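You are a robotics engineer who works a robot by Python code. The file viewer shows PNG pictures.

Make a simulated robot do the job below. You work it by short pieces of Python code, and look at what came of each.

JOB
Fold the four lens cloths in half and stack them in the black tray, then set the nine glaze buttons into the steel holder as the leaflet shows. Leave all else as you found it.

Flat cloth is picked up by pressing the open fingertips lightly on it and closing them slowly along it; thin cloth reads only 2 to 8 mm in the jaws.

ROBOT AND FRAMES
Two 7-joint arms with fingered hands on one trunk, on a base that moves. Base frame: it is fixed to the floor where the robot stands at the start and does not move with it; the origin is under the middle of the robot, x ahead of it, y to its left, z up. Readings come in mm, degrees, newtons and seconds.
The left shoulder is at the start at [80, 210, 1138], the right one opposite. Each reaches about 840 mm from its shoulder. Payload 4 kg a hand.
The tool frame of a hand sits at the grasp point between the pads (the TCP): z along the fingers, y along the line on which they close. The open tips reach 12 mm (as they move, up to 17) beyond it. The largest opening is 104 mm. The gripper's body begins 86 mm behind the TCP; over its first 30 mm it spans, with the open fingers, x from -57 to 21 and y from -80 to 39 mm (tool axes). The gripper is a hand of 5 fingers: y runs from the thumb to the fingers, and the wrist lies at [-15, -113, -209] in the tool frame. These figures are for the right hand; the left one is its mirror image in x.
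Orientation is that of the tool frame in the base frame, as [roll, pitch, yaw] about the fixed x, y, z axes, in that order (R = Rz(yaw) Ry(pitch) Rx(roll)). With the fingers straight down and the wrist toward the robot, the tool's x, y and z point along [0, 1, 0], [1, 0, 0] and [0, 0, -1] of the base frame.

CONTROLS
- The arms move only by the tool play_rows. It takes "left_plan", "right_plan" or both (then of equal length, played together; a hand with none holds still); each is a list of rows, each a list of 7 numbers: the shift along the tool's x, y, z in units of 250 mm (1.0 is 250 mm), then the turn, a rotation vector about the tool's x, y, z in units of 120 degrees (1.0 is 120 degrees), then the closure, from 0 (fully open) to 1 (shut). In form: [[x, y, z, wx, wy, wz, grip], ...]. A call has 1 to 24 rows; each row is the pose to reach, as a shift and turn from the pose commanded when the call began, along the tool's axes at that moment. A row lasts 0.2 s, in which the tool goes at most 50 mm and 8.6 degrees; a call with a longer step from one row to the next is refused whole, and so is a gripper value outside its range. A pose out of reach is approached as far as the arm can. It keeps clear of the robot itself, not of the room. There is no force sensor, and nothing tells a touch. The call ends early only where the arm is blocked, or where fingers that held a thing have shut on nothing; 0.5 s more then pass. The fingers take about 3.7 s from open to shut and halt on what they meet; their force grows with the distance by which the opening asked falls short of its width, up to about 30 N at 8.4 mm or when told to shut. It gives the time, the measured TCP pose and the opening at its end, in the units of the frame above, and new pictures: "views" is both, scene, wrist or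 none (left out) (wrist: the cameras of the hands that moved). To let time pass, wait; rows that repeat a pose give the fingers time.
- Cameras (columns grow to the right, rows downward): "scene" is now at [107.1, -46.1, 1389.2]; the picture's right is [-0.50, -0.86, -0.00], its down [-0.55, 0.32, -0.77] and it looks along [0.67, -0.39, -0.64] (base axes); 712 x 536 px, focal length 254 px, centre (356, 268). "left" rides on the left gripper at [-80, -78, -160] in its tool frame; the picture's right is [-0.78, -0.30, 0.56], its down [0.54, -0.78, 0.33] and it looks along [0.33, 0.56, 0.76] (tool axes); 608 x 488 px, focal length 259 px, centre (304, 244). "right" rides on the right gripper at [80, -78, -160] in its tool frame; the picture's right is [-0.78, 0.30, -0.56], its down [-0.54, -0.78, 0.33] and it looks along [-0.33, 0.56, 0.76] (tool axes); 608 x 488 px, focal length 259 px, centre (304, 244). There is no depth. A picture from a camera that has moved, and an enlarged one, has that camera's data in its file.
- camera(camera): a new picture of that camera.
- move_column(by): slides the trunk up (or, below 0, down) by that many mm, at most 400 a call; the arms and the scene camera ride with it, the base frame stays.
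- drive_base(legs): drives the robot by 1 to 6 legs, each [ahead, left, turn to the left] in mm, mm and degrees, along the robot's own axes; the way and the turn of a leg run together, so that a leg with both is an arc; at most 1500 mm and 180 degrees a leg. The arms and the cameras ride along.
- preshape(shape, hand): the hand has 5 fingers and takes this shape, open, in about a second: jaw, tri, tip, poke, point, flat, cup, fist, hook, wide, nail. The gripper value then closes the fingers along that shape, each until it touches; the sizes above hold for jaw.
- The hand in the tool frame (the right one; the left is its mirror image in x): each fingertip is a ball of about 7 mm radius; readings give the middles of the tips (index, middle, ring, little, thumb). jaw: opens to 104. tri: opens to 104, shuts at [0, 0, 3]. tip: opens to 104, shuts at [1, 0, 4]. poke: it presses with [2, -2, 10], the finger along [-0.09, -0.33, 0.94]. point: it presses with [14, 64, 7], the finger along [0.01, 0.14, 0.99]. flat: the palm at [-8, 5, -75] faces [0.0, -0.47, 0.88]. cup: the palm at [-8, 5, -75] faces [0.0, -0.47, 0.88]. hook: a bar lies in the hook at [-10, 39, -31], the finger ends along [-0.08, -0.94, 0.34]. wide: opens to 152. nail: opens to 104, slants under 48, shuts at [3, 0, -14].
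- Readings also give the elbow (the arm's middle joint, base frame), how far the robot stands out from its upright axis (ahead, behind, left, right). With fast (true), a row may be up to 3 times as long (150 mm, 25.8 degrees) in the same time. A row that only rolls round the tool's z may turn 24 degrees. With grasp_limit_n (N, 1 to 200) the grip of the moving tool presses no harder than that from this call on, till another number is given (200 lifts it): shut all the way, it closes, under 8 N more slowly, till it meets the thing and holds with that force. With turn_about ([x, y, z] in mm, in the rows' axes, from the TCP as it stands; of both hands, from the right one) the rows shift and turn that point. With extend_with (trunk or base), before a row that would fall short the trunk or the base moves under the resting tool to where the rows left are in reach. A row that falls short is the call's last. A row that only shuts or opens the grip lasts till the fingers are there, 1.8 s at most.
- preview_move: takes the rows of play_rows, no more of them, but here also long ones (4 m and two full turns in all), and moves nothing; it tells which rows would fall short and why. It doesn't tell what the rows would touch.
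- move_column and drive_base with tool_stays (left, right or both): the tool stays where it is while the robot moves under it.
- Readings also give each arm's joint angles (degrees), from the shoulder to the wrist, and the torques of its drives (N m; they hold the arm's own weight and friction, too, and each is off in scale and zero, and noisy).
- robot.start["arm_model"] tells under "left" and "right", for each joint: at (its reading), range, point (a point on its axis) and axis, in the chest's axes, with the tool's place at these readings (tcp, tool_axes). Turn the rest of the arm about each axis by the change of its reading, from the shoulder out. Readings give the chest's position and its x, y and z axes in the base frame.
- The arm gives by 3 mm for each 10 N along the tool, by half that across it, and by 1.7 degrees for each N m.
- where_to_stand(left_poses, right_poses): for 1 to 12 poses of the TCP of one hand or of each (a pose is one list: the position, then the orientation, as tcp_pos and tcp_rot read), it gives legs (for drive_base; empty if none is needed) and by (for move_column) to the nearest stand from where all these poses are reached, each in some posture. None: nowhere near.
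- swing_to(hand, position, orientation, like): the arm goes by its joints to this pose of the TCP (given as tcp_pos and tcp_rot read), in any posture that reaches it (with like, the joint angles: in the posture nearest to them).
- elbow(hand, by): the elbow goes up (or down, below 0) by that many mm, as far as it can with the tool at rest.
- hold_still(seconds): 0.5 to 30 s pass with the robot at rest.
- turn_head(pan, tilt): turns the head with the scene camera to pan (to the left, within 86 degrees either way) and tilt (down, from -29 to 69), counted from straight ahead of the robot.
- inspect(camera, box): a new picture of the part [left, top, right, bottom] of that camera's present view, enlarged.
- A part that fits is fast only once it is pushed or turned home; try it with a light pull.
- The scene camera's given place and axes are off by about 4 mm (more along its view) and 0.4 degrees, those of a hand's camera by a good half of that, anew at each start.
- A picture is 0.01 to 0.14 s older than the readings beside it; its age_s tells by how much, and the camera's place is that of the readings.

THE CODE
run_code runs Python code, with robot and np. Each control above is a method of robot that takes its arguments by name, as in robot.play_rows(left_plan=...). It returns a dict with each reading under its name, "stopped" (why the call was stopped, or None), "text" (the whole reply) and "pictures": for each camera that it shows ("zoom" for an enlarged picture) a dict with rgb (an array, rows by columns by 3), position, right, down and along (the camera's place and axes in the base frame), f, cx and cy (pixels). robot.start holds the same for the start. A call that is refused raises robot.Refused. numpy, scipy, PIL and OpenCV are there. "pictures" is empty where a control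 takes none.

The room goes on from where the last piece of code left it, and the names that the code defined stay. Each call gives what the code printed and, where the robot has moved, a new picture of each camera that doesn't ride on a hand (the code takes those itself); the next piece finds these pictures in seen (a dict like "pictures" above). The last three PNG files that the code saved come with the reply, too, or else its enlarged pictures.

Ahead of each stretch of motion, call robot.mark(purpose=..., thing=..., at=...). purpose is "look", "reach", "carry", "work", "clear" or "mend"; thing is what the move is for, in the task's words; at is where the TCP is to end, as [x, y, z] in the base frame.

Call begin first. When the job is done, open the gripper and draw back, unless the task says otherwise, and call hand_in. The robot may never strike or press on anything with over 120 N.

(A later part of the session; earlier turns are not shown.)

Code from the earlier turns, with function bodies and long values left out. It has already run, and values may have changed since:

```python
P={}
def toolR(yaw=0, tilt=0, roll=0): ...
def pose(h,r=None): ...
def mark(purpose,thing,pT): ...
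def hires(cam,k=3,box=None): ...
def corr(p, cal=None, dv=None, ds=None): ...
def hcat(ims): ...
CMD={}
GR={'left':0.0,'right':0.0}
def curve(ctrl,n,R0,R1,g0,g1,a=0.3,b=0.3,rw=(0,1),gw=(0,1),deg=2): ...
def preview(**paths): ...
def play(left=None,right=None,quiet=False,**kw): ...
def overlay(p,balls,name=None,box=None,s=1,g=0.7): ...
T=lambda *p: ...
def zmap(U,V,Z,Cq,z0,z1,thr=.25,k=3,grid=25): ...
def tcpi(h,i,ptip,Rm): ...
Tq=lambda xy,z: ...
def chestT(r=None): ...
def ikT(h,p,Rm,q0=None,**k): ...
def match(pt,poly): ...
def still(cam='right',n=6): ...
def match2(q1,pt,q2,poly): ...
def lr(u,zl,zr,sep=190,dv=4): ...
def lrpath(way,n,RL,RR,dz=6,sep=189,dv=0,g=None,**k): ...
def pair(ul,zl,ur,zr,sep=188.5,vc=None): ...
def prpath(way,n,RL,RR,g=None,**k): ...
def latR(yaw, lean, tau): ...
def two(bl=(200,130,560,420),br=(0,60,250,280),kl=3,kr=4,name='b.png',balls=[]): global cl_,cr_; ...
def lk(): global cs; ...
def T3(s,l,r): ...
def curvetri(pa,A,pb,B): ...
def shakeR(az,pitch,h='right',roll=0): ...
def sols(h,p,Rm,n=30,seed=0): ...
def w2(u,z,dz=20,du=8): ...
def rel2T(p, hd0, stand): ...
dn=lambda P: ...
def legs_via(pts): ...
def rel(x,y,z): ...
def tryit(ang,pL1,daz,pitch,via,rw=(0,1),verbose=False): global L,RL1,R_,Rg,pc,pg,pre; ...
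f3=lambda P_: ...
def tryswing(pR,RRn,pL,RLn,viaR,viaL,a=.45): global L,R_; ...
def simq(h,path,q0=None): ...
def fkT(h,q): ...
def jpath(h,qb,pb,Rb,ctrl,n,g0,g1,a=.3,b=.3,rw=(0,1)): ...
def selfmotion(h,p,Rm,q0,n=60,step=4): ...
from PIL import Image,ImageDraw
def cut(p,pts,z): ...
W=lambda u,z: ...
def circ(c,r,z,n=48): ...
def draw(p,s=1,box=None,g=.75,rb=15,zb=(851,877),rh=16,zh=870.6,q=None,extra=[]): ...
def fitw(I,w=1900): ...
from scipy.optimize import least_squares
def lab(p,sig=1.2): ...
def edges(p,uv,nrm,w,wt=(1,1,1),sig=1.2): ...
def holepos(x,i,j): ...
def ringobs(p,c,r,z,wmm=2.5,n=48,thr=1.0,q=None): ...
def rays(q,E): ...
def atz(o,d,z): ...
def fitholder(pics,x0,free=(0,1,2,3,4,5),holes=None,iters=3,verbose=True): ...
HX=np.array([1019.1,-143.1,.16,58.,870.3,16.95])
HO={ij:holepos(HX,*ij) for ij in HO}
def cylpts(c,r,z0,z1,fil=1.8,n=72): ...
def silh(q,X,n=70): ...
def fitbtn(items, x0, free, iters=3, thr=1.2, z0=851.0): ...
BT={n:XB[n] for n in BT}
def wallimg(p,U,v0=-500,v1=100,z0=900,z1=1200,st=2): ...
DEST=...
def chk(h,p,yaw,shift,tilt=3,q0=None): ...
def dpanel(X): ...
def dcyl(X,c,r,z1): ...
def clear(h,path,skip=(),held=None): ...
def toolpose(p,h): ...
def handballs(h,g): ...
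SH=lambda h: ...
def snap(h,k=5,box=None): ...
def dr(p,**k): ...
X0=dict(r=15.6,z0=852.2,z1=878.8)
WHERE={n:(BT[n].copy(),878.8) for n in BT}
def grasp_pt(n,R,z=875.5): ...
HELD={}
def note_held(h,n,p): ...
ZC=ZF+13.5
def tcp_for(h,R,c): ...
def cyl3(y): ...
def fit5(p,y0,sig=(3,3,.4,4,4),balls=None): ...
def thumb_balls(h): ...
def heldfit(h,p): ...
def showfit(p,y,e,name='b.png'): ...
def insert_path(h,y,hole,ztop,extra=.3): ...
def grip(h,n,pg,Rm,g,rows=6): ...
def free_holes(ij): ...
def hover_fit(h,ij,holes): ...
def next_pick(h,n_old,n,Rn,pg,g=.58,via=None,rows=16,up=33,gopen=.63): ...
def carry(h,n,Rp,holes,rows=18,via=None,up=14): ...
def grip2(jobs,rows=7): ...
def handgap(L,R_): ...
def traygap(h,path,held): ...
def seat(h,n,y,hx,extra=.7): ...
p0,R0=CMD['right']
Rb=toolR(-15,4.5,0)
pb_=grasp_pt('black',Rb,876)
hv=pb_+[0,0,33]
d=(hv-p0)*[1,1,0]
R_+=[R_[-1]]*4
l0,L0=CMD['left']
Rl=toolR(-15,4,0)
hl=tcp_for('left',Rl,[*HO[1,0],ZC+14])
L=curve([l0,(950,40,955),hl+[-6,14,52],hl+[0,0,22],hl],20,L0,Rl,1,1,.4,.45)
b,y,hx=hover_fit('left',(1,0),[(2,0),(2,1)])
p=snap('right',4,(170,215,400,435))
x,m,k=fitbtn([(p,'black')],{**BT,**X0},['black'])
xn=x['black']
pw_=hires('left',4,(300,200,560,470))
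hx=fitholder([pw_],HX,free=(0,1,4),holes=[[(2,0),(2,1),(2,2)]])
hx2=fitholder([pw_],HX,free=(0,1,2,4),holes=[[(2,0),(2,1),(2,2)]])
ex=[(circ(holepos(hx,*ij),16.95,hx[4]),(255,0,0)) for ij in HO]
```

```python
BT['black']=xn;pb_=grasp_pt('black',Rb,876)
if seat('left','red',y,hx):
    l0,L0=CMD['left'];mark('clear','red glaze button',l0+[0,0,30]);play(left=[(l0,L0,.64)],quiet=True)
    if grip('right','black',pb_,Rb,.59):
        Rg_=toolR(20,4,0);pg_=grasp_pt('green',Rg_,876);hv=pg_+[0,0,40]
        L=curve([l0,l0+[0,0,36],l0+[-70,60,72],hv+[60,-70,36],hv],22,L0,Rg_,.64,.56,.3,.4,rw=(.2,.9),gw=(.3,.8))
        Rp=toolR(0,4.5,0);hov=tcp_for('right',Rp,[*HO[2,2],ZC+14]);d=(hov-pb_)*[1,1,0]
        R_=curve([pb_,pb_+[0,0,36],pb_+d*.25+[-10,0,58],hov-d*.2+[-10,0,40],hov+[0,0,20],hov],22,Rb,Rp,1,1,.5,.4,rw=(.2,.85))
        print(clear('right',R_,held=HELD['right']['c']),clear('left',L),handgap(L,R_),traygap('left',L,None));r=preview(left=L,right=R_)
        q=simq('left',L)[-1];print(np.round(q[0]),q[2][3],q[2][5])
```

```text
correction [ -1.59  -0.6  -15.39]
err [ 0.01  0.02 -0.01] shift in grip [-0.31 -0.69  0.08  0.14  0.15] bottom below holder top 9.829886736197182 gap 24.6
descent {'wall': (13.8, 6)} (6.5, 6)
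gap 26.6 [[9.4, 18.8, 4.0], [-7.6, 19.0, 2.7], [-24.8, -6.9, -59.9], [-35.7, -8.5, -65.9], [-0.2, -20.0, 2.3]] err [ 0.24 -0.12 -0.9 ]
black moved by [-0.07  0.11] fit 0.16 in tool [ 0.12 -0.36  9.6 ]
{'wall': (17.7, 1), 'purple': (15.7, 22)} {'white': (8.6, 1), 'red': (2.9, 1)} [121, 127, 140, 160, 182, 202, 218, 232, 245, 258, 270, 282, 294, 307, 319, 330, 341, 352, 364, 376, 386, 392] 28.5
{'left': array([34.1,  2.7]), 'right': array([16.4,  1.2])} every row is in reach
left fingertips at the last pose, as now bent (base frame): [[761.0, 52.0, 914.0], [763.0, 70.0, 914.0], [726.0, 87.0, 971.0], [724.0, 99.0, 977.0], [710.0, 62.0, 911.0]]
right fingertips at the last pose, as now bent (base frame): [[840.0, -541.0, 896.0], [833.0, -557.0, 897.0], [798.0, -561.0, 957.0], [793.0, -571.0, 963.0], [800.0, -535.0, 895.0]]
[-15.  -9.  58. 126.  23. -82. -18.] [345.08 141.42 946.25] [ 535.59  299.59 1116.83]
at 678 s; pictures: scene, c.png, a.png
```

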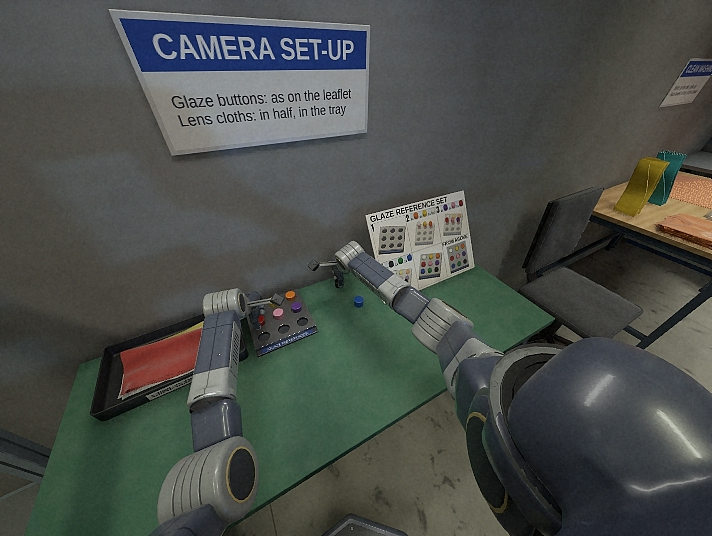

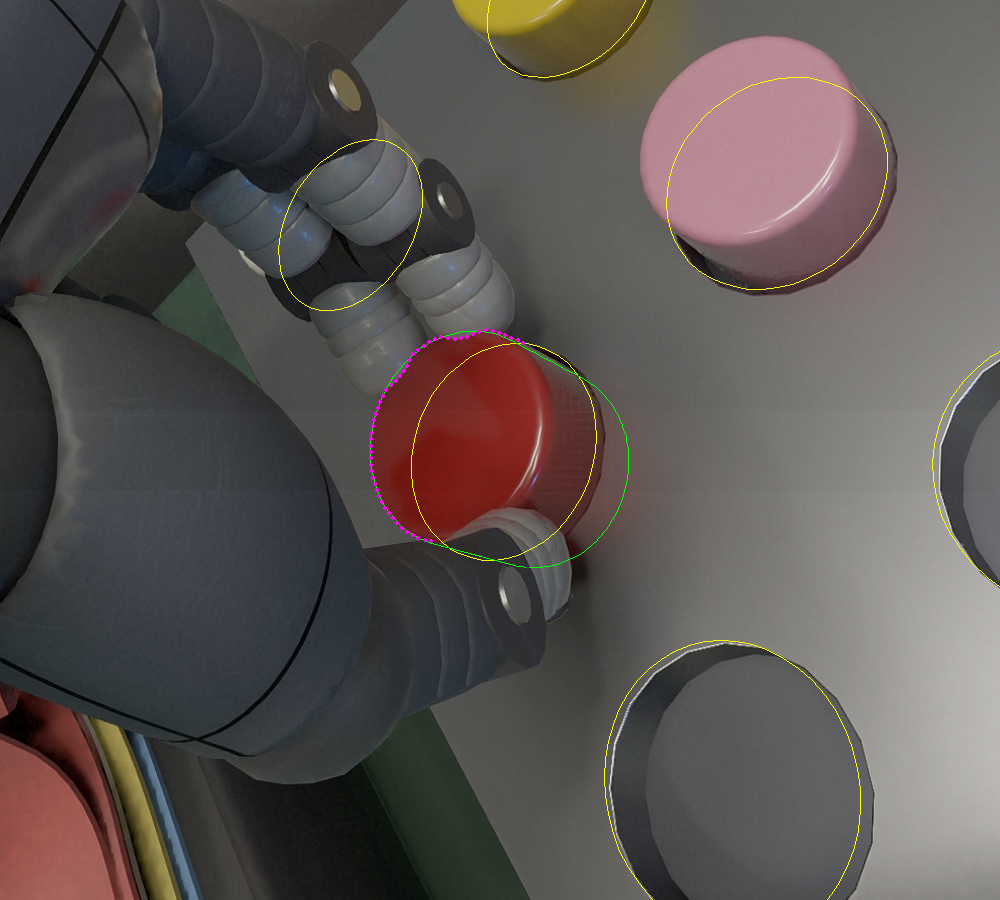

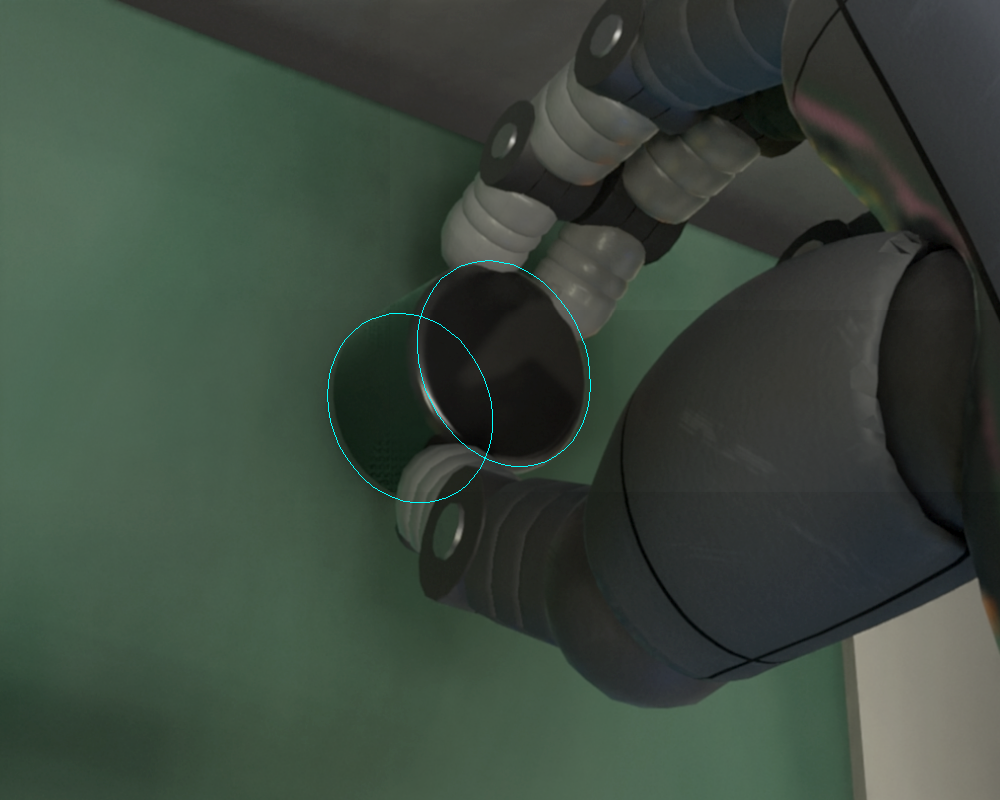

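```python
def dense(h,path,k=4):
    out=[];pp,gg=CMD[h][0],GR[h]
    for p,A,g in path:
        out+=[(pp+(p-pp)*s,A,gg+(g-gg)*s) for s in np.arange(1,k+1)/k];pp,gg=p,g
    return out
c=clear('left',dense('left',L));print(c,[np.round(x[0]-l0,1).tolist() for x in L[:4]])
if min(v[0] for v in c.values())>1.5:
    mark('carry','black glaze button',hov-[0,0,14]);play(left=L,right=R_,quiet=True)
    b=hires('right',5,(190,205,390,385));y0,y,m,e=heldfit('right',b);print('held',y0,y,m);showfit(b,y,e)
    pw_=hires('right',4,(60,130,330,400));hx=fitholder([pw_],HX,free=(0,1,4),holes=[[(2,0),(2,1)]]);print(holepos(hx,2,2))
    p=snap('left',4,(208,215,438,435));x,m,k=fitbtn([(p,'green')],{**BT,**X0},['green'],thr=.6);xn=x['green'];print(xn,xn-BT['green'],m,k)
    fitw(hcat([dr(p),draw(pw_,rh=.1,extra=[(circ(holepos(hx,*ij),16.95,hx[4]),(255,0,0)) for ij in HO],s=.8)])).save('a.png')
```

```text
{'white': (5.0, 1), 'pink': (24.7, 1), 'red': (2.6, 3)} [[-0.5, 0.4, 8.5], [-4.2, 3.6, 22.9], [-14.6, 12.5, 39.0], [-32.0, 27.4, 52.4]]
held [ 961.5  -200.87  889.1    -0.2     0.2 ] [ 961.52 -201.18  888.97   -1.65   -3.43] 0.09
[1018.81, -143.4, 0.16, 58.0, 870.35, 16.95] n 96 med 0.1
[ 960.97 -201.57]
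[661.56 330.88] [0.06 1.38] 0.15 63
at 684 s; pictures: scene, b.png, a.png
```

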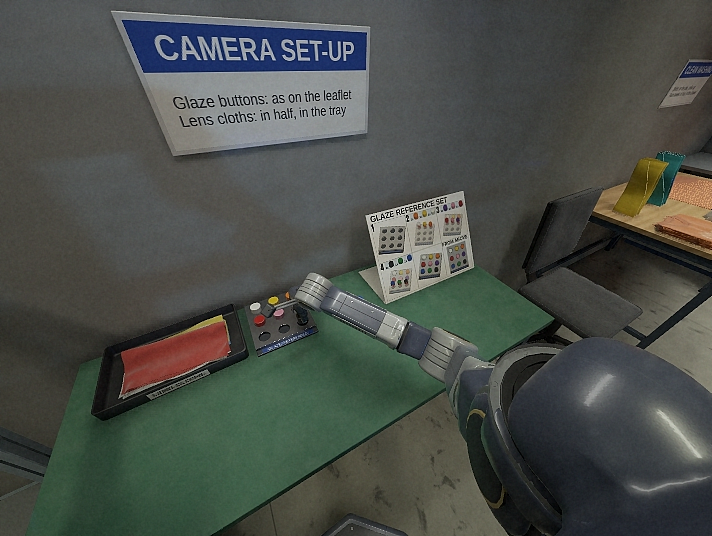

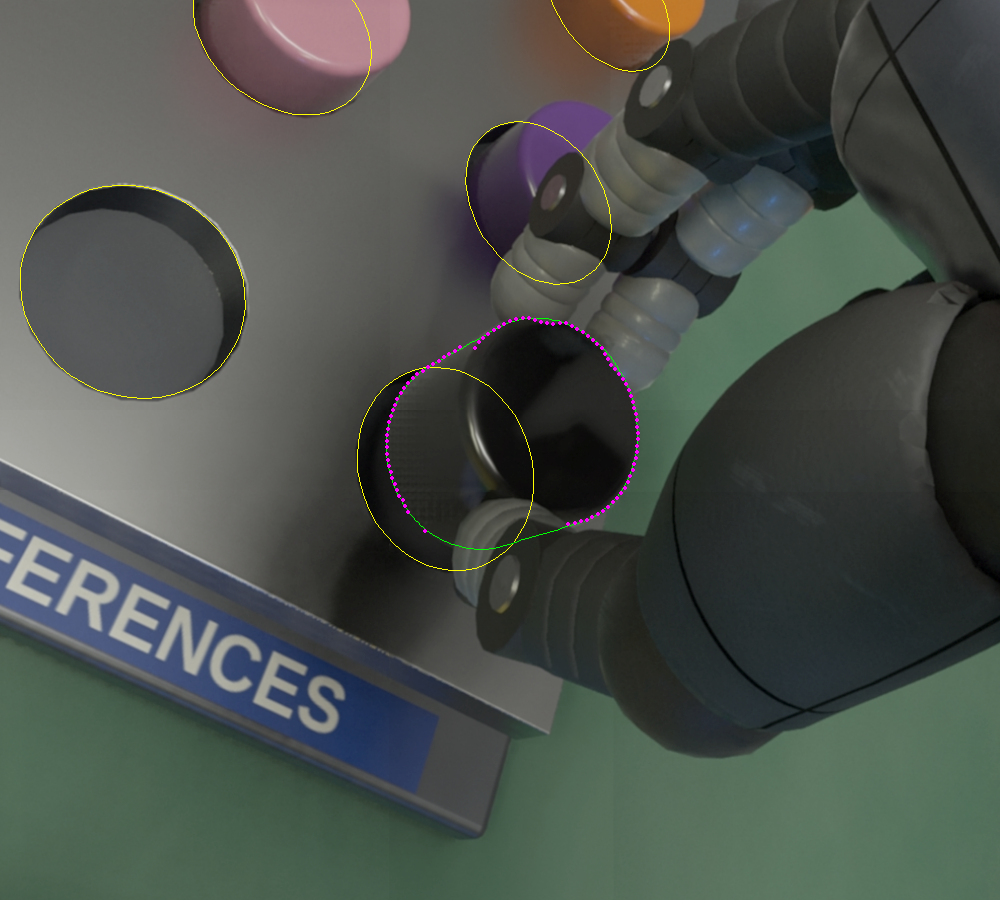

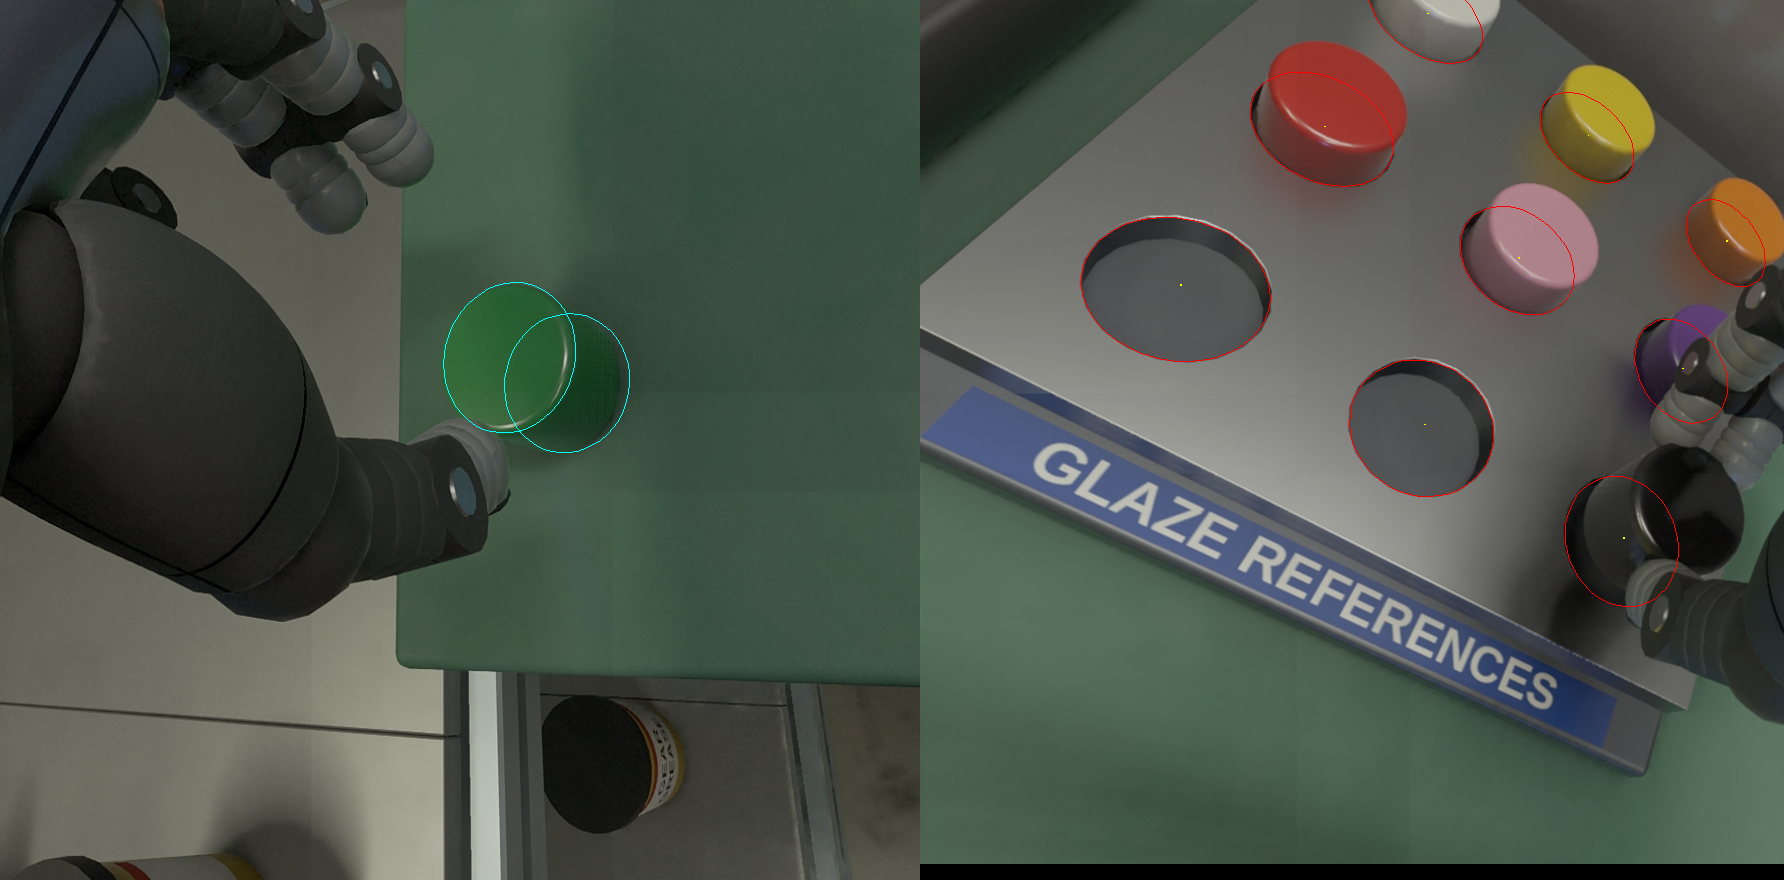

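```python
BT['green']=xn;WHERE['green']=(xn,878.8);pg_=grasp_pt('green',Rg_,876)
if seat('right','black',y,hx):
    p0,R0=CMD['right'];mark('clear','black glaze button',p0+[0,0,30]);play(right=[(p0,R0,.64)],quiet=True)
    if grip('left','green',pg_,Rg_,.58,rows=7):
        Rb=toolR(-8,4,0);pb_=grasp_pt('blue',Rb,876);hv=pb_+[0,0,33];d=(hv-p0)*[1,1,0]
        R_=curve([p0,p0+[0,0,30],p0+d*.25+[0,0,50],hv-d*.2+[0,0,24],hv],16,R0,Rb,.64,.58,.3,.45,rw=(.2,.85),gw=(.3,.8));R_+=[R_[-1]]*8
        Rl=toolR(-15,4,0);hl=tcp_for('left',Rl,[*HO[2,1],ZC+14])
        L=curve([pg_,pg_+[0,0,45],pg_+[60,-110,78],hl+[-70,70,56],hl+[0,0,30],hl],24,Rg_,Rl,1,1,.25,.42,rw=(.1,.8))
        print(clear('right',dense('right',R_)),clear('left',dense('left',L),held=HELD['left']['c']),handgap(L,R_),traygap('left',dense('left',L),HELD['left']['c']));r=preview(left=L,right=R_)
        print([np.round(x[0]-hl,1).tolist() for x in L[-7:]])
```

```text
correction [ -1.11  -0.11 -15.02]
err [-0.02  0.73  0.12] shift in grip [-0.23  0.16  0.01 -0.09  0.17] bottom below holder top 9.672964654851626 gap 25.9
descent {} (6.9, 7)
gap 25.6 [[-8.2, 19.0, 3.0], [7.8, 19.5, 4.1], [24.6, -6.9, -60.4], [36.3, -6.3, -65.4], [0.0, -20.6, 2.4]] err [0.3 0.4 0.2]
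green moved by [0.48 0.05] fit 0.18 in tool [-0.38  0.04 10.73]
{'panel': (20.1, 64), 'blue': (21.3, 64), 'purple': (7.0, 1), 'black': (3.1, 3)} {'pink': (14.2, 96)} [392, 389, 381, 371, 359, 346, 333, 320, 307, 295, 281, 266, 250, 231, 209, 186, 160, 136, 113, 93, 77, 68, 66, 65] 35.7
{'left': array([32.8,  2.5]), 'right': array([18.5,  0.9])} every row is in reach
left fingertips at the last pose, as now bent (base frame): [[850.0, -506.0, 898.0], [860.0, -493.0, 897.0], [846.0, -461.0, 959.0], [852.0, -452.0, 965.0], [824.0, -476.0, 895.0]]
right fingertips at the last pose, as now bent (base frame): [[769.0, -725.0, 906.0], [760.0, -741.0, 906.0], [720.0, -736.0, 963.0], [712.0, -746.0, 970.0], [718.0, -707.0, 905.0]]
[[-51.5, 54.2, 47.8], [-35.1, 35.1, 43.1], [-20.3, 20.3, 35.8], [-9.1, 9.1, 26.2], [-2.6, 2.6, 15.1], [-0.3, 0.3, 5.5], [0.0, 0.0, 0.0]]
at 690 s; pictures: scene, c.png, a.png
```

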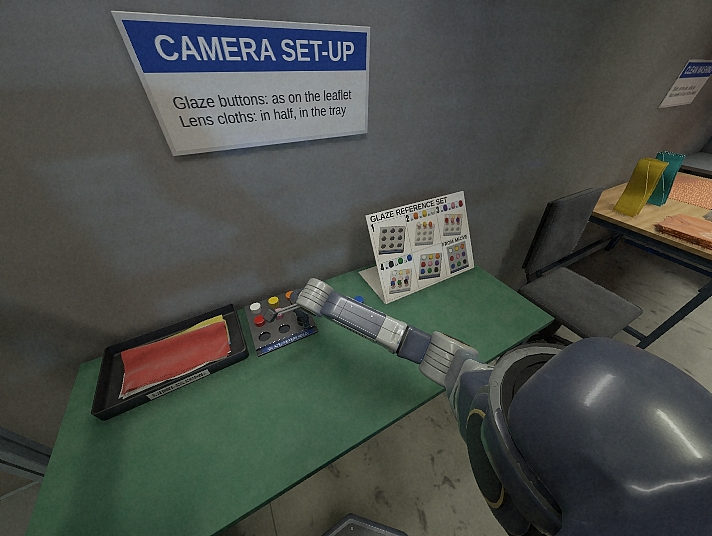

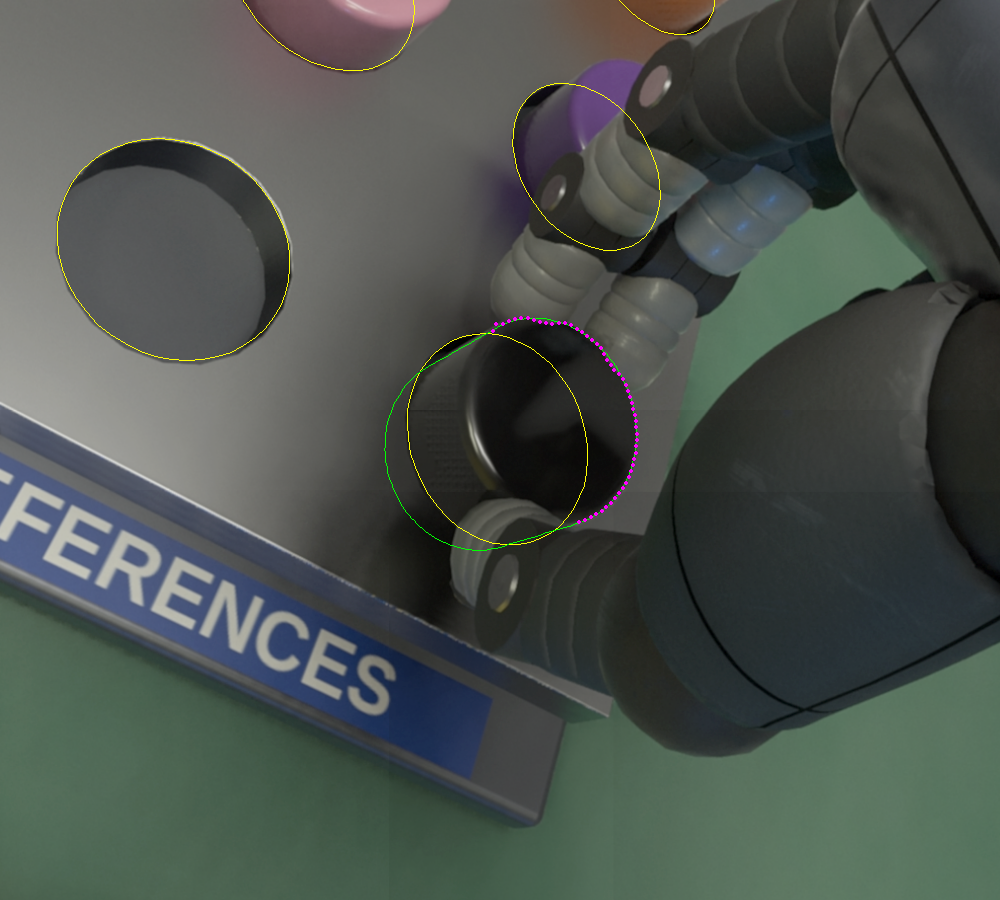

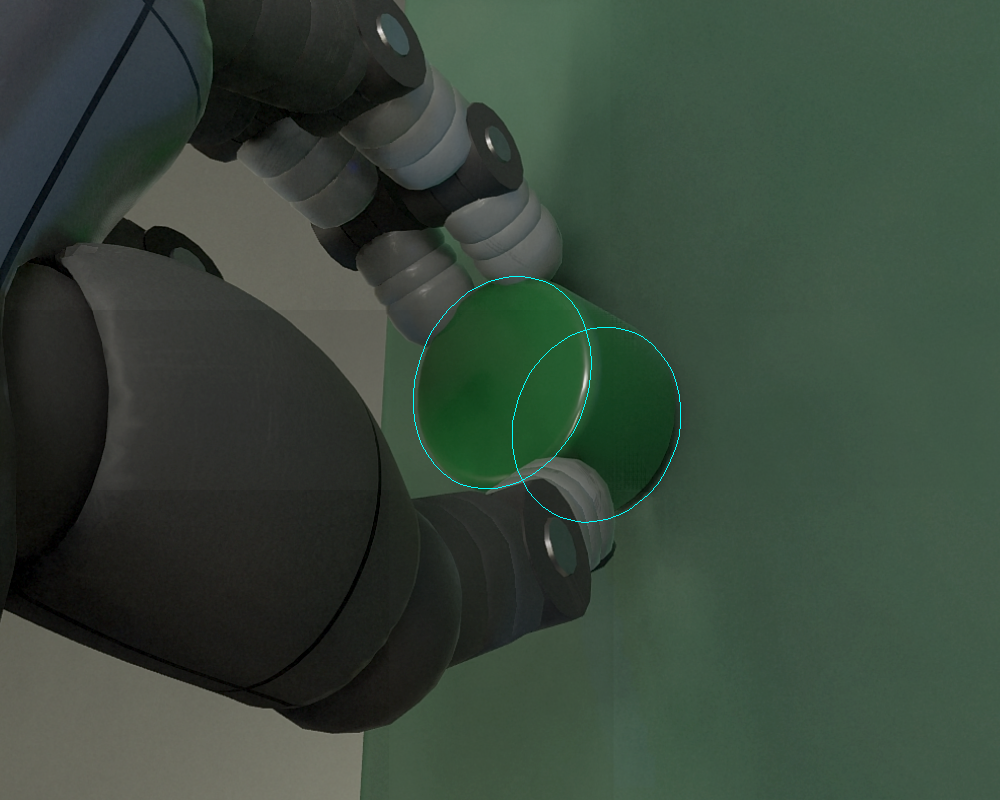

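```python
hl=hl+[-1.5,-.4,1]
L=curve([pg_,pg_+[0,0,45],pg_+[60,-110,78],hl+[-70,70,56],hl+[0,0,30],hl],24,Rg_,Rl,1,1,.25,.45,rw=(.1,.8))
mark('carry','green glaze button',hl-[0,0,15]);play(left=L,right=R_,quiet=True)
b=hires('left',5,(218,205,418,385));y0,y,m,e=heldfit('left',b);print('held',y0,y,m)
pw_=hires('left',4,(230,130,520,420))
def fitrims(p,x0,holes,near_only=()):
    # rims of free holes whole; of filled or covered holes only the arc toward the camera
    q=corr(p);x=np.array(x0,float)
    for it,w in enumerate((2.5,1.5,1.)):
        obs=[]
        for ij in list(holes)+list(near_only):
            c=holepos(x,*ij);E=ringobs(p,c,x[5],x[4],wmm=w if ij in holes else min(w,1.5),n=72);o,d=rays(q,E)
            if ij in near_only:
                v=q['position'][:2]-c;v/=np.linalg.norm(v);k=(atz(o,d,x[4])-c)@v>8;d=d[k]
            if len(d)>5: obs.append((ij,o,d))
        def res(t):
            xx=x.copy();xx[[0,1,4]]=t
            return np.r_[np.concatenate([np.linalg.norm(atz(o,d,xx[4])-holepos(xx,*ij),axis=1)-xx[5] for ij,o,d in obs]),(t[2]-870.1)*1.5]
        s=least_squares(res,x[[0,1,4]],loss='soft_l1',f_scale=.3);x[[0,1,4]]=s.x
    print(x,len(s.fun),np.median(abs(s.fun)));return x
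HXl=HX.copy();HXl[:2]=[1017.7,-143.3]
hx=fitrims(b,HXl,[],near_only=[(2,1),(2,2)]);print(holepos(hx,2,1))
I=draw(b,rh=.1,extra=[(circ(holepos(hx,*ij),16.95,hx[4]),(255,0,0)) for ij in HO]);d=ImageDraw.Draw(I);d.line([tuple(x) for x in silh(corr(b),cyl3(y),200)[0]],fill=(0,255,255))
fitw(hcat([I,draw(pw_,rh=.1,extra=[(circ(holepos(hx,*ij),16.95,hx[4]),(255,0,0)) for ij in HO],s=.77)])).save('b.png')
p=snap('right',4,(170,215,400,435));dr(p).save('a.png');x,m,k=fitbtn([(p,'blue')],{**BT,**X0},['blue']);xn=x['blue'];print(xn,xn-BT['blue'],m)
```

```text
held [ 959.76 -143.59  889.8     0.14   -0.24] [ 959.18 -143.1   889.75   -1.82   -3.47] 0.08
[1017.51 -143.06    0.16   58.    870.05   16.95] 50 0.07713448862594419
[ 959.51 -143.22]
[ 955.62 -395.14] [-0.01 -0.12] 0.09
at 696 s; pictures: scene, b.png, a.png
```

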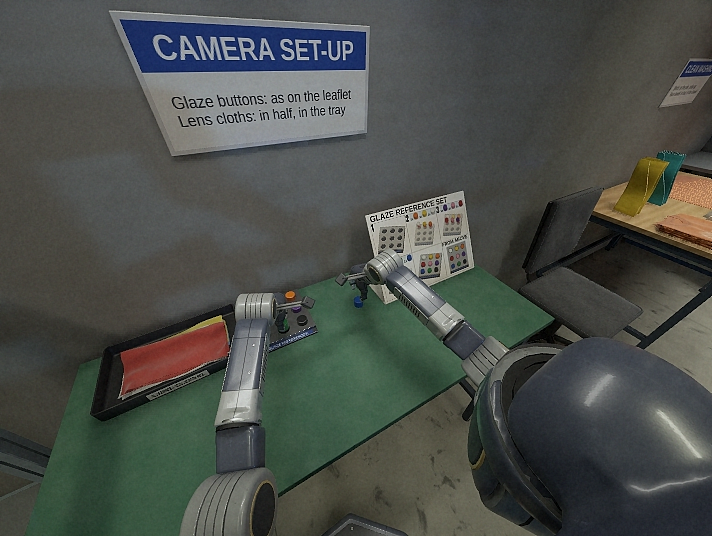

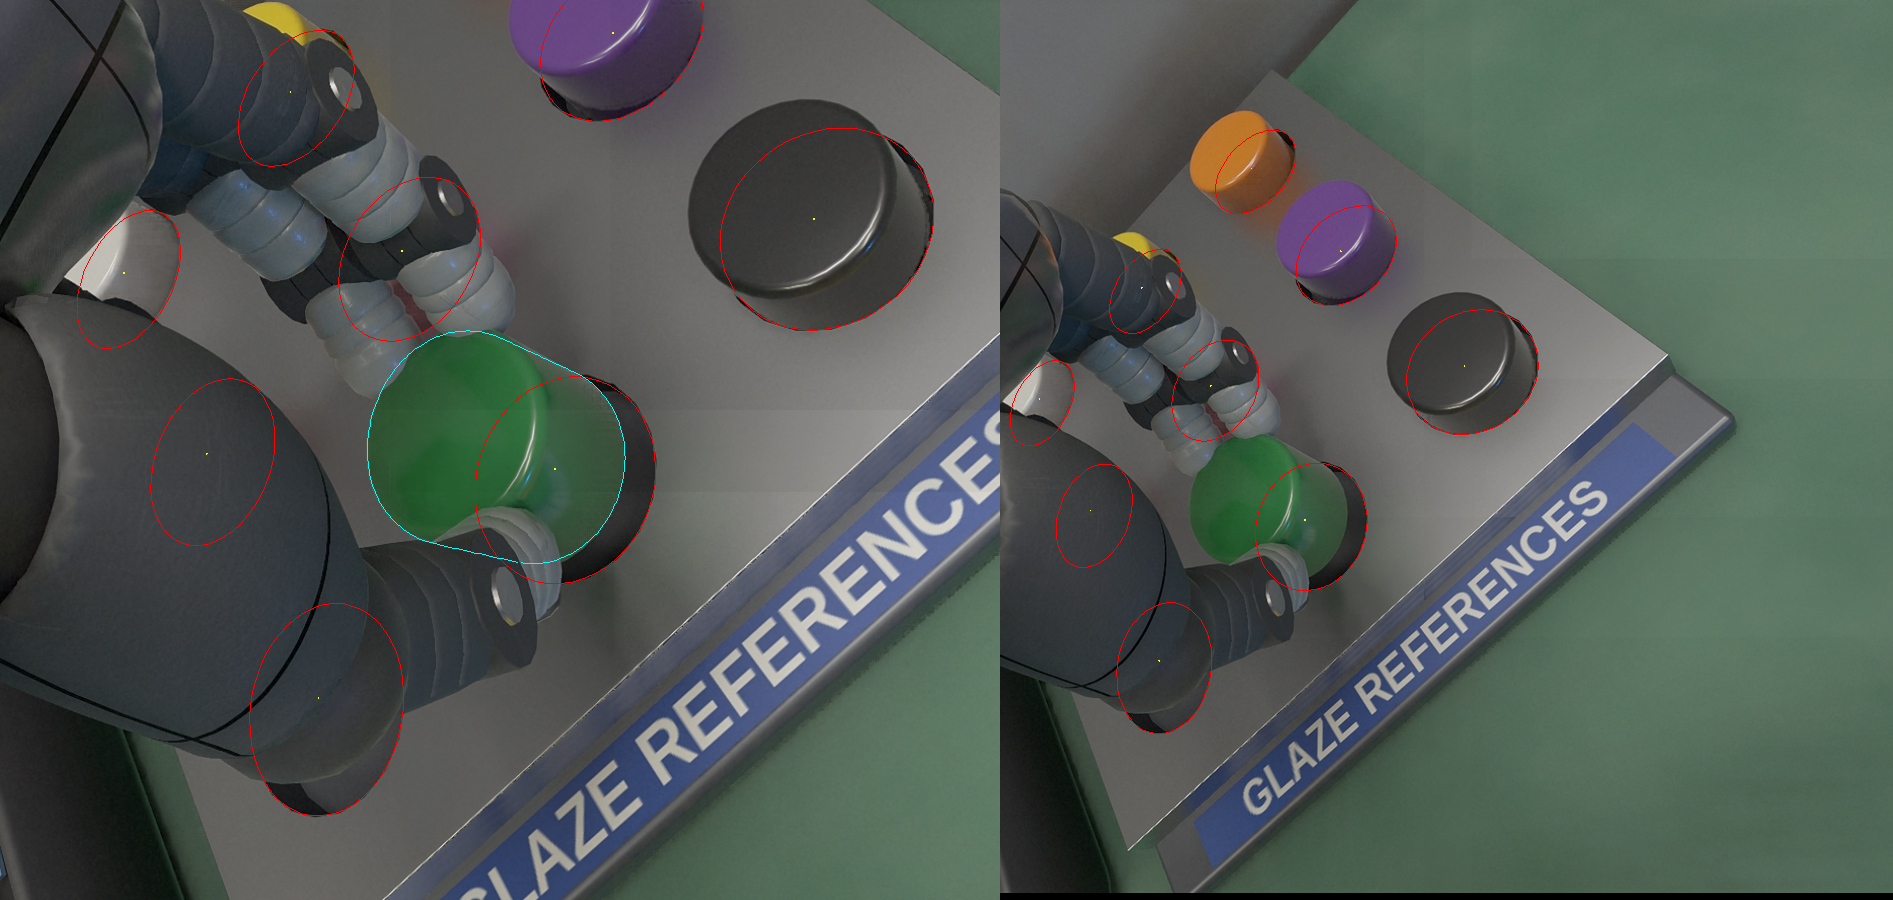

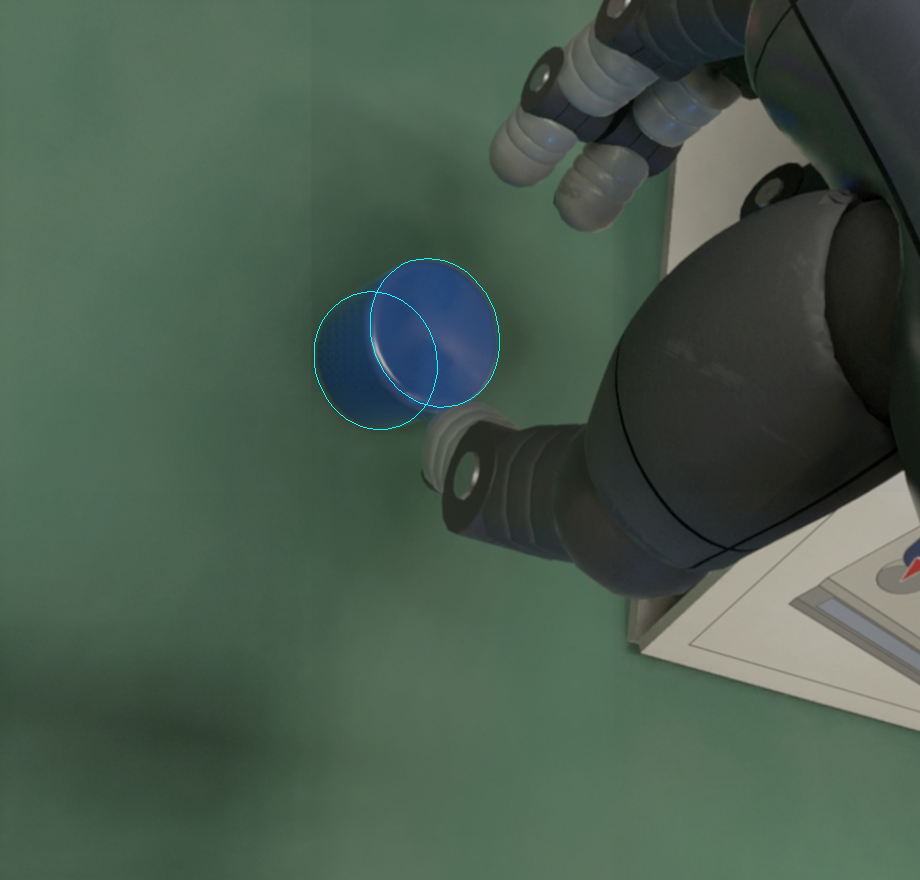

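```python
BT['blue']=xn;pb_=grasp_pt('blue',Rb,876)
if seat('left','green',y,hx):
    l0,L0=CMD['left'];mark('clear','green glaze button',l0+[0,0,30]);play(left=[(l0,L0,.64)],quiet=True)
    if grip('right','blue',pb_,Rb,.58):
        lend=np.array([770,200,1010.])
        L=curve([l0,l0+[0,0,42],l0+[-60,60,90],lend],22,L0,toolR(-5,15,0),.64,0,.3,.4,rw=(.2,.9),gw=(.2,.95))
        Rp=toolR(0,4,0);hov=tcp_for('right',Rp,[*HO[2,0],ZC+14]);d=(hov-pb_)*[1,1,0]
        R_=curve([pb_,pb_+[0,3,36],pb_+d*.25+[-10,0,62],hov-d*.15+[-10,0,48],hov+[0,0,26],hov],22,Rb,Rp,1,1,.45,.45,rw=(.2,.85))
        print(clear('right',dense('right',R_),held=HELD['right']['c']),clear('left',dense('left',L)),handgap(L,R_),traygap('left',dense('left',L),None),traygap('right',dense('right',R_),HELD['right']['c']));r=preview(left=L,right=R_)
```

```text
correction [ -0.24   0.18 -16.1 ]
err [ 0.17 -0.18 -0.51] shift in grip [-0.01 -0.13  0.04  0.21  0.13] bottom below holder top 9.962010468129506 gap 24.4
descent {'panel': (16.6, 6)} (6.9, 5)
gap 23.2 [[9.0, 18.2, 4.0], [-9.0, 16.6, 3.7], [-24.9, -7.1, -60.8], [-35.6, -8.1, -66.2], [-0.4, -22.5, 2.8]] err [ 0.19  0.19 -0.1 ]
blue moved by [-1.98  0.27] fit 0.15 in tool [-0.28 -2.16 10.27]
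{'panel': (16.8, 1), 'red': (14.4, 88), 'green': (23.4, 74)} {'pink': (5.5, 1), 'black': (24.9, 1), 'green': (2.3, 3)} [65, 66, 67, 70, 75, 82, 90, 97, 105, 112, 119, 120, 122, 126, 130, 134, 138, 143, 150, 158, 164, 168] 67.4 33.0
{'left': array([25.7,  1.1]), 'right': array([23.2,  0.7])} every row is in reach
left fingertips at the last pose, as now bent (base frame): [[809.0, -119.0, 1013.0], [817.0, -103.0, 1013.0], [782.0, -67.0, 1062.0], [785.0, -56.0, 1068.0], [767.0, -87.0, 1000.0]]
right fingertips at the last pose, as now bent (base frame): [[883.0, -433.0, 896.0], [876.0, -449.0, 896.0], [843.0, -454.0, 959.0], [838.0, -463.0, 964.0], [843.0, -427.0, 894.0]]
at 702 s; pictures: scene, c.png, a.png
```

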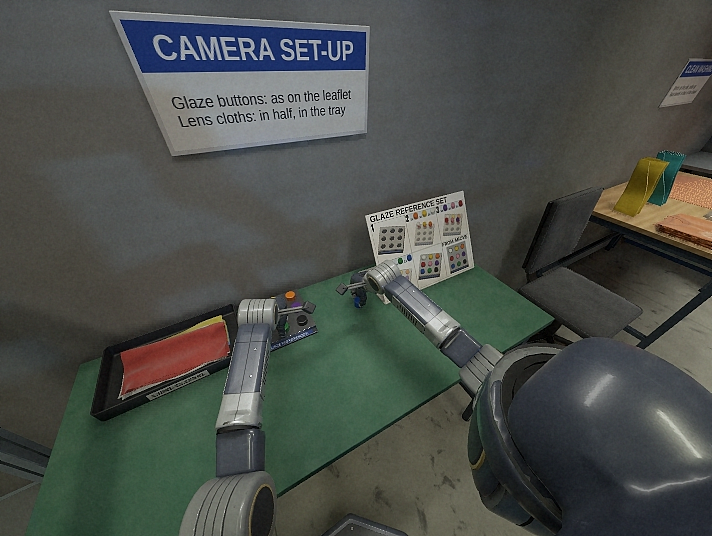

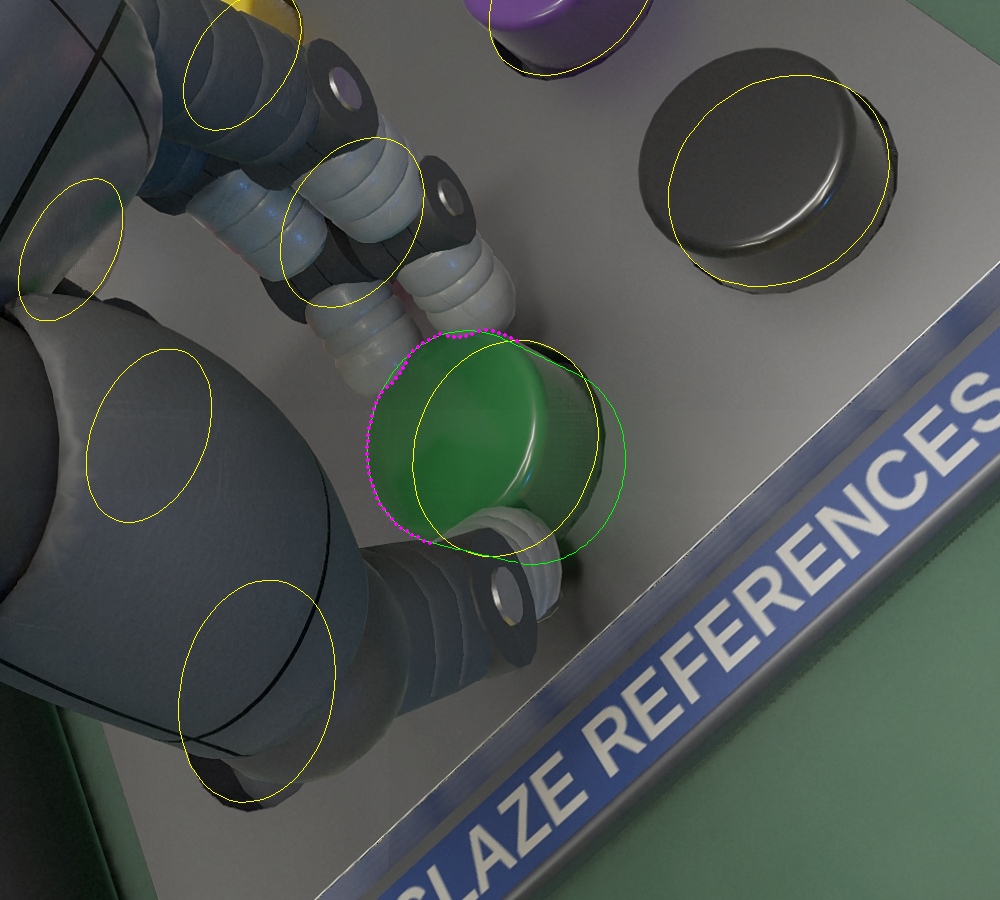

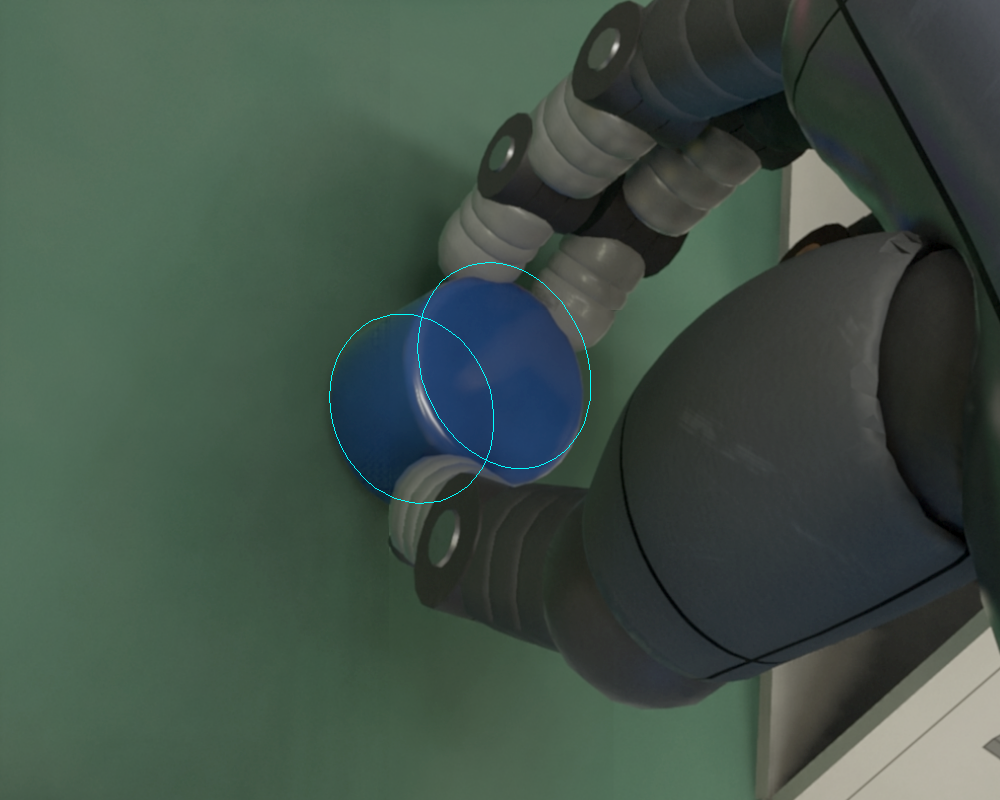

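```python
mark('carry','blue glaze button',hov-[0,0,14]);play(left=L,right=R_,quiet=True)
b=hires('right',5,(190,205,390,385));y0,y,m,e=heldfit('right',b);print('held',y0,y,m)
HXr=HX.copy();HXr[:2]=[1018.9,-143.2]
hx=fitrims(b,HXr,[],near_only=[(2,0),(1,0)]);print(holepos(hx,2,0))
I=draw(b,rh=.1,extra=[(circ(holepos(hx,*ij),16.95,hx[4]),(255,0,0)) for ij in HO]);d=ImageDraw.Draw(I);d.line([tuple(x) for x in silh(corr(b),cyl3(y),200)[0]],fill=(0,255,255));I.save('b.png')
```

```text
held [961.1  -83.55 889.1   -0.1    0.  ] [961.25 -83.49 889.08   0.46  -4.8 ] 0.09
[1018.61 -143.18    0.16   58.    870.08   16.95] 46 0.09593433580391597
[960.45 -85.34]
at 708 s; pictures: scene, b.png
```

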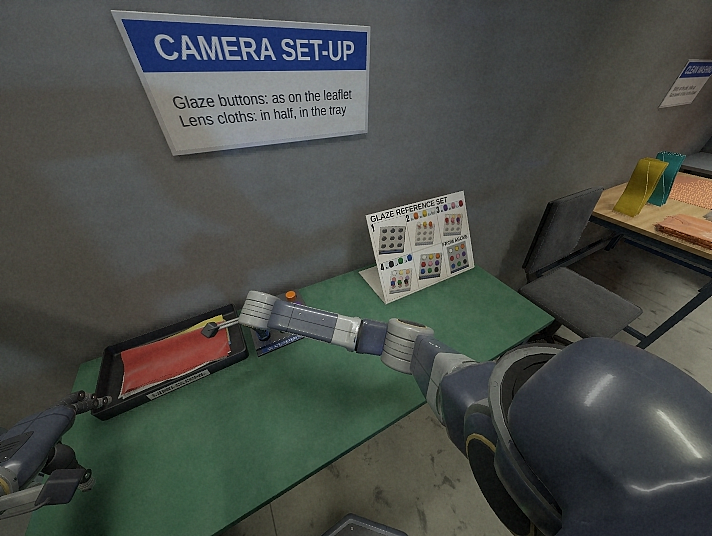

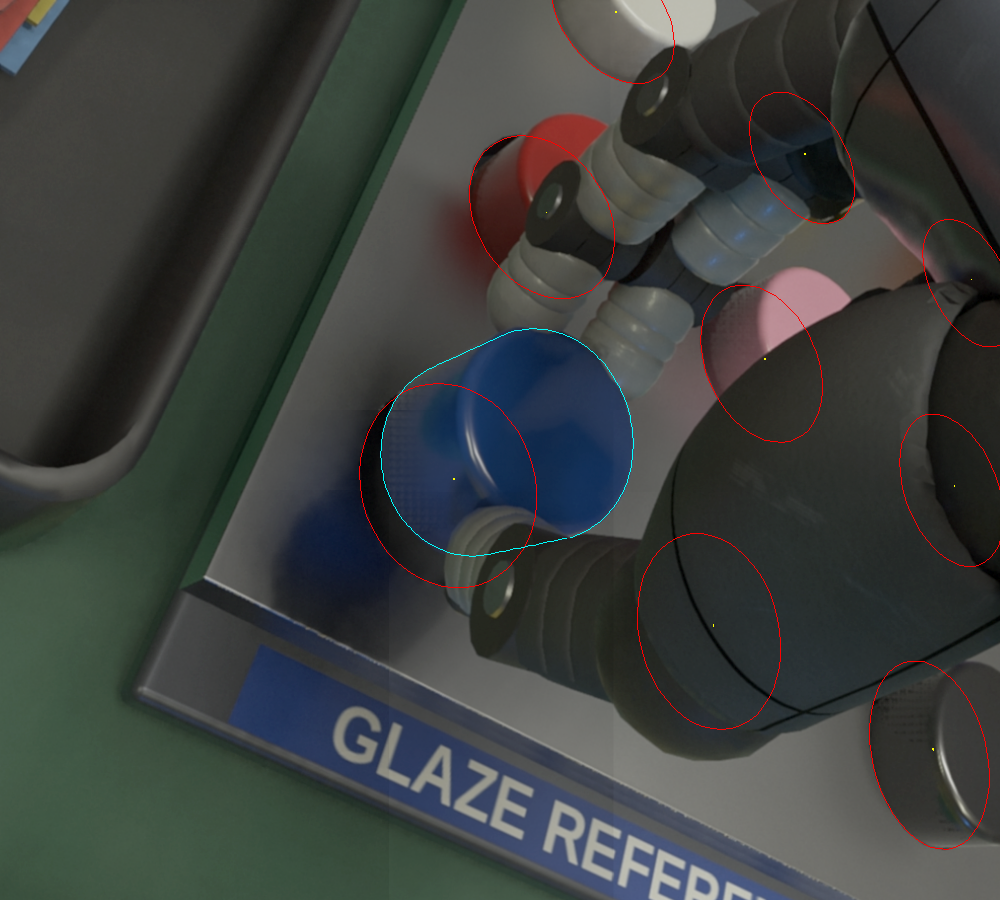

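```python
if seat('right','blue',y,hx):
    p0,R0=CMD['right'];rend=np.array([780,-270,1010.])
    R_=curve([p0,p0+[0,0,42],p0+[-50,-40,95],rend],20,R0,toolR(5,15,0),.64,0,.3,.4,rw=(.2,.9),gw=(.22,1))
    c=clear('right',dense('right',[(p0,R0,.64)]+R_));print(c);r=preview(right=R_)
    if 'every row' in r['text']:
        mark('clear','blue glaze button',rend);play(right=[(p0,R0,.64)],quiet=True);play(right=R_)
        P['f_s']=hires('scene',6,(235,280,330,365));P['f_t']=hires('scene',5,(85,295,255,425));P['f_l']=hires('left',3);P['f_r']=hires('right',3)
        fitw(hcat([overlay(P['f_t'],[]),overlay(P['f_s'],[],s=1.27)])).save('a.png');fitw(hcat([overlay(P['f_l'],[]),overlay(P['f_r'],[])])).save('b.png')
```

```text
correction [ -1.58  -1.92 -15.4 ]
err [0.3  0.66 0.11] shift in grip [ 0.17  0.57  0.11  0.3  -0.11] bottom below holder top 9.58450230658002 gap 24.6
{'red': (5.7, 4), 'blue': (-0.6, 3)}
{'right': array([20.1,  1. ])} every row is in reach
right fingertips at the last pose, as now bent (base frame): [[644.0, -536.0, 1010.0], [639.0, -553.0, 1010.0], [598.0, -557.0, 1071.0], [591.0, -568.0, 1075.0], [606.0, -532.0, 1001.0]]
t 715.4 stopped None base [334.65 -67.44   2.6 ] chest z 1241.1
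left [ 770.17  199.62 1010.1 ] rot [ -0.75 -14.69  -5.06] gap 100.0 elbow [463.32 112.27 948.  ] q [-19.9, 15.4, 44.1, 128.0, 16.4, -94.2, -26.9]
    tips [[-9.1, 58.1, 3.4], [7.9, 59.3, 3.9], [25.0, -6.2, -56.3], [36.3, -8.0, -62.2], [-0.9, -58.8, 1.8]] tq [0.28, 7.72, -0.85, 6.2, 0.65, 1.04, 0.09]
right [ 780.46 -270.06 1010.  ] rot [  0.95 -14.88   4.93] gap 98.5 elbow [ 435.03 -452.2   998.  ] q [81.7, 36.3, -85.5, 132.6, 21.7, -78.9, 25.9]
    tips [[8.9, 58.3, 2.8], [-8.0, 59.4, 4.4], [-25.2, -7.2, -56.6], [-35.9, -7.8, -61.6], [-1.3, -59.5, 1.9]] tq [-0.62, 4.52, 1.82, 3.5, -0.26, 0.78, -0.09]
right err [ 0.46 -0.06  0.  ] [0.29 0.13 0.  ]
at 715 s; pictures: scene, c.png, a.png, b.png
```

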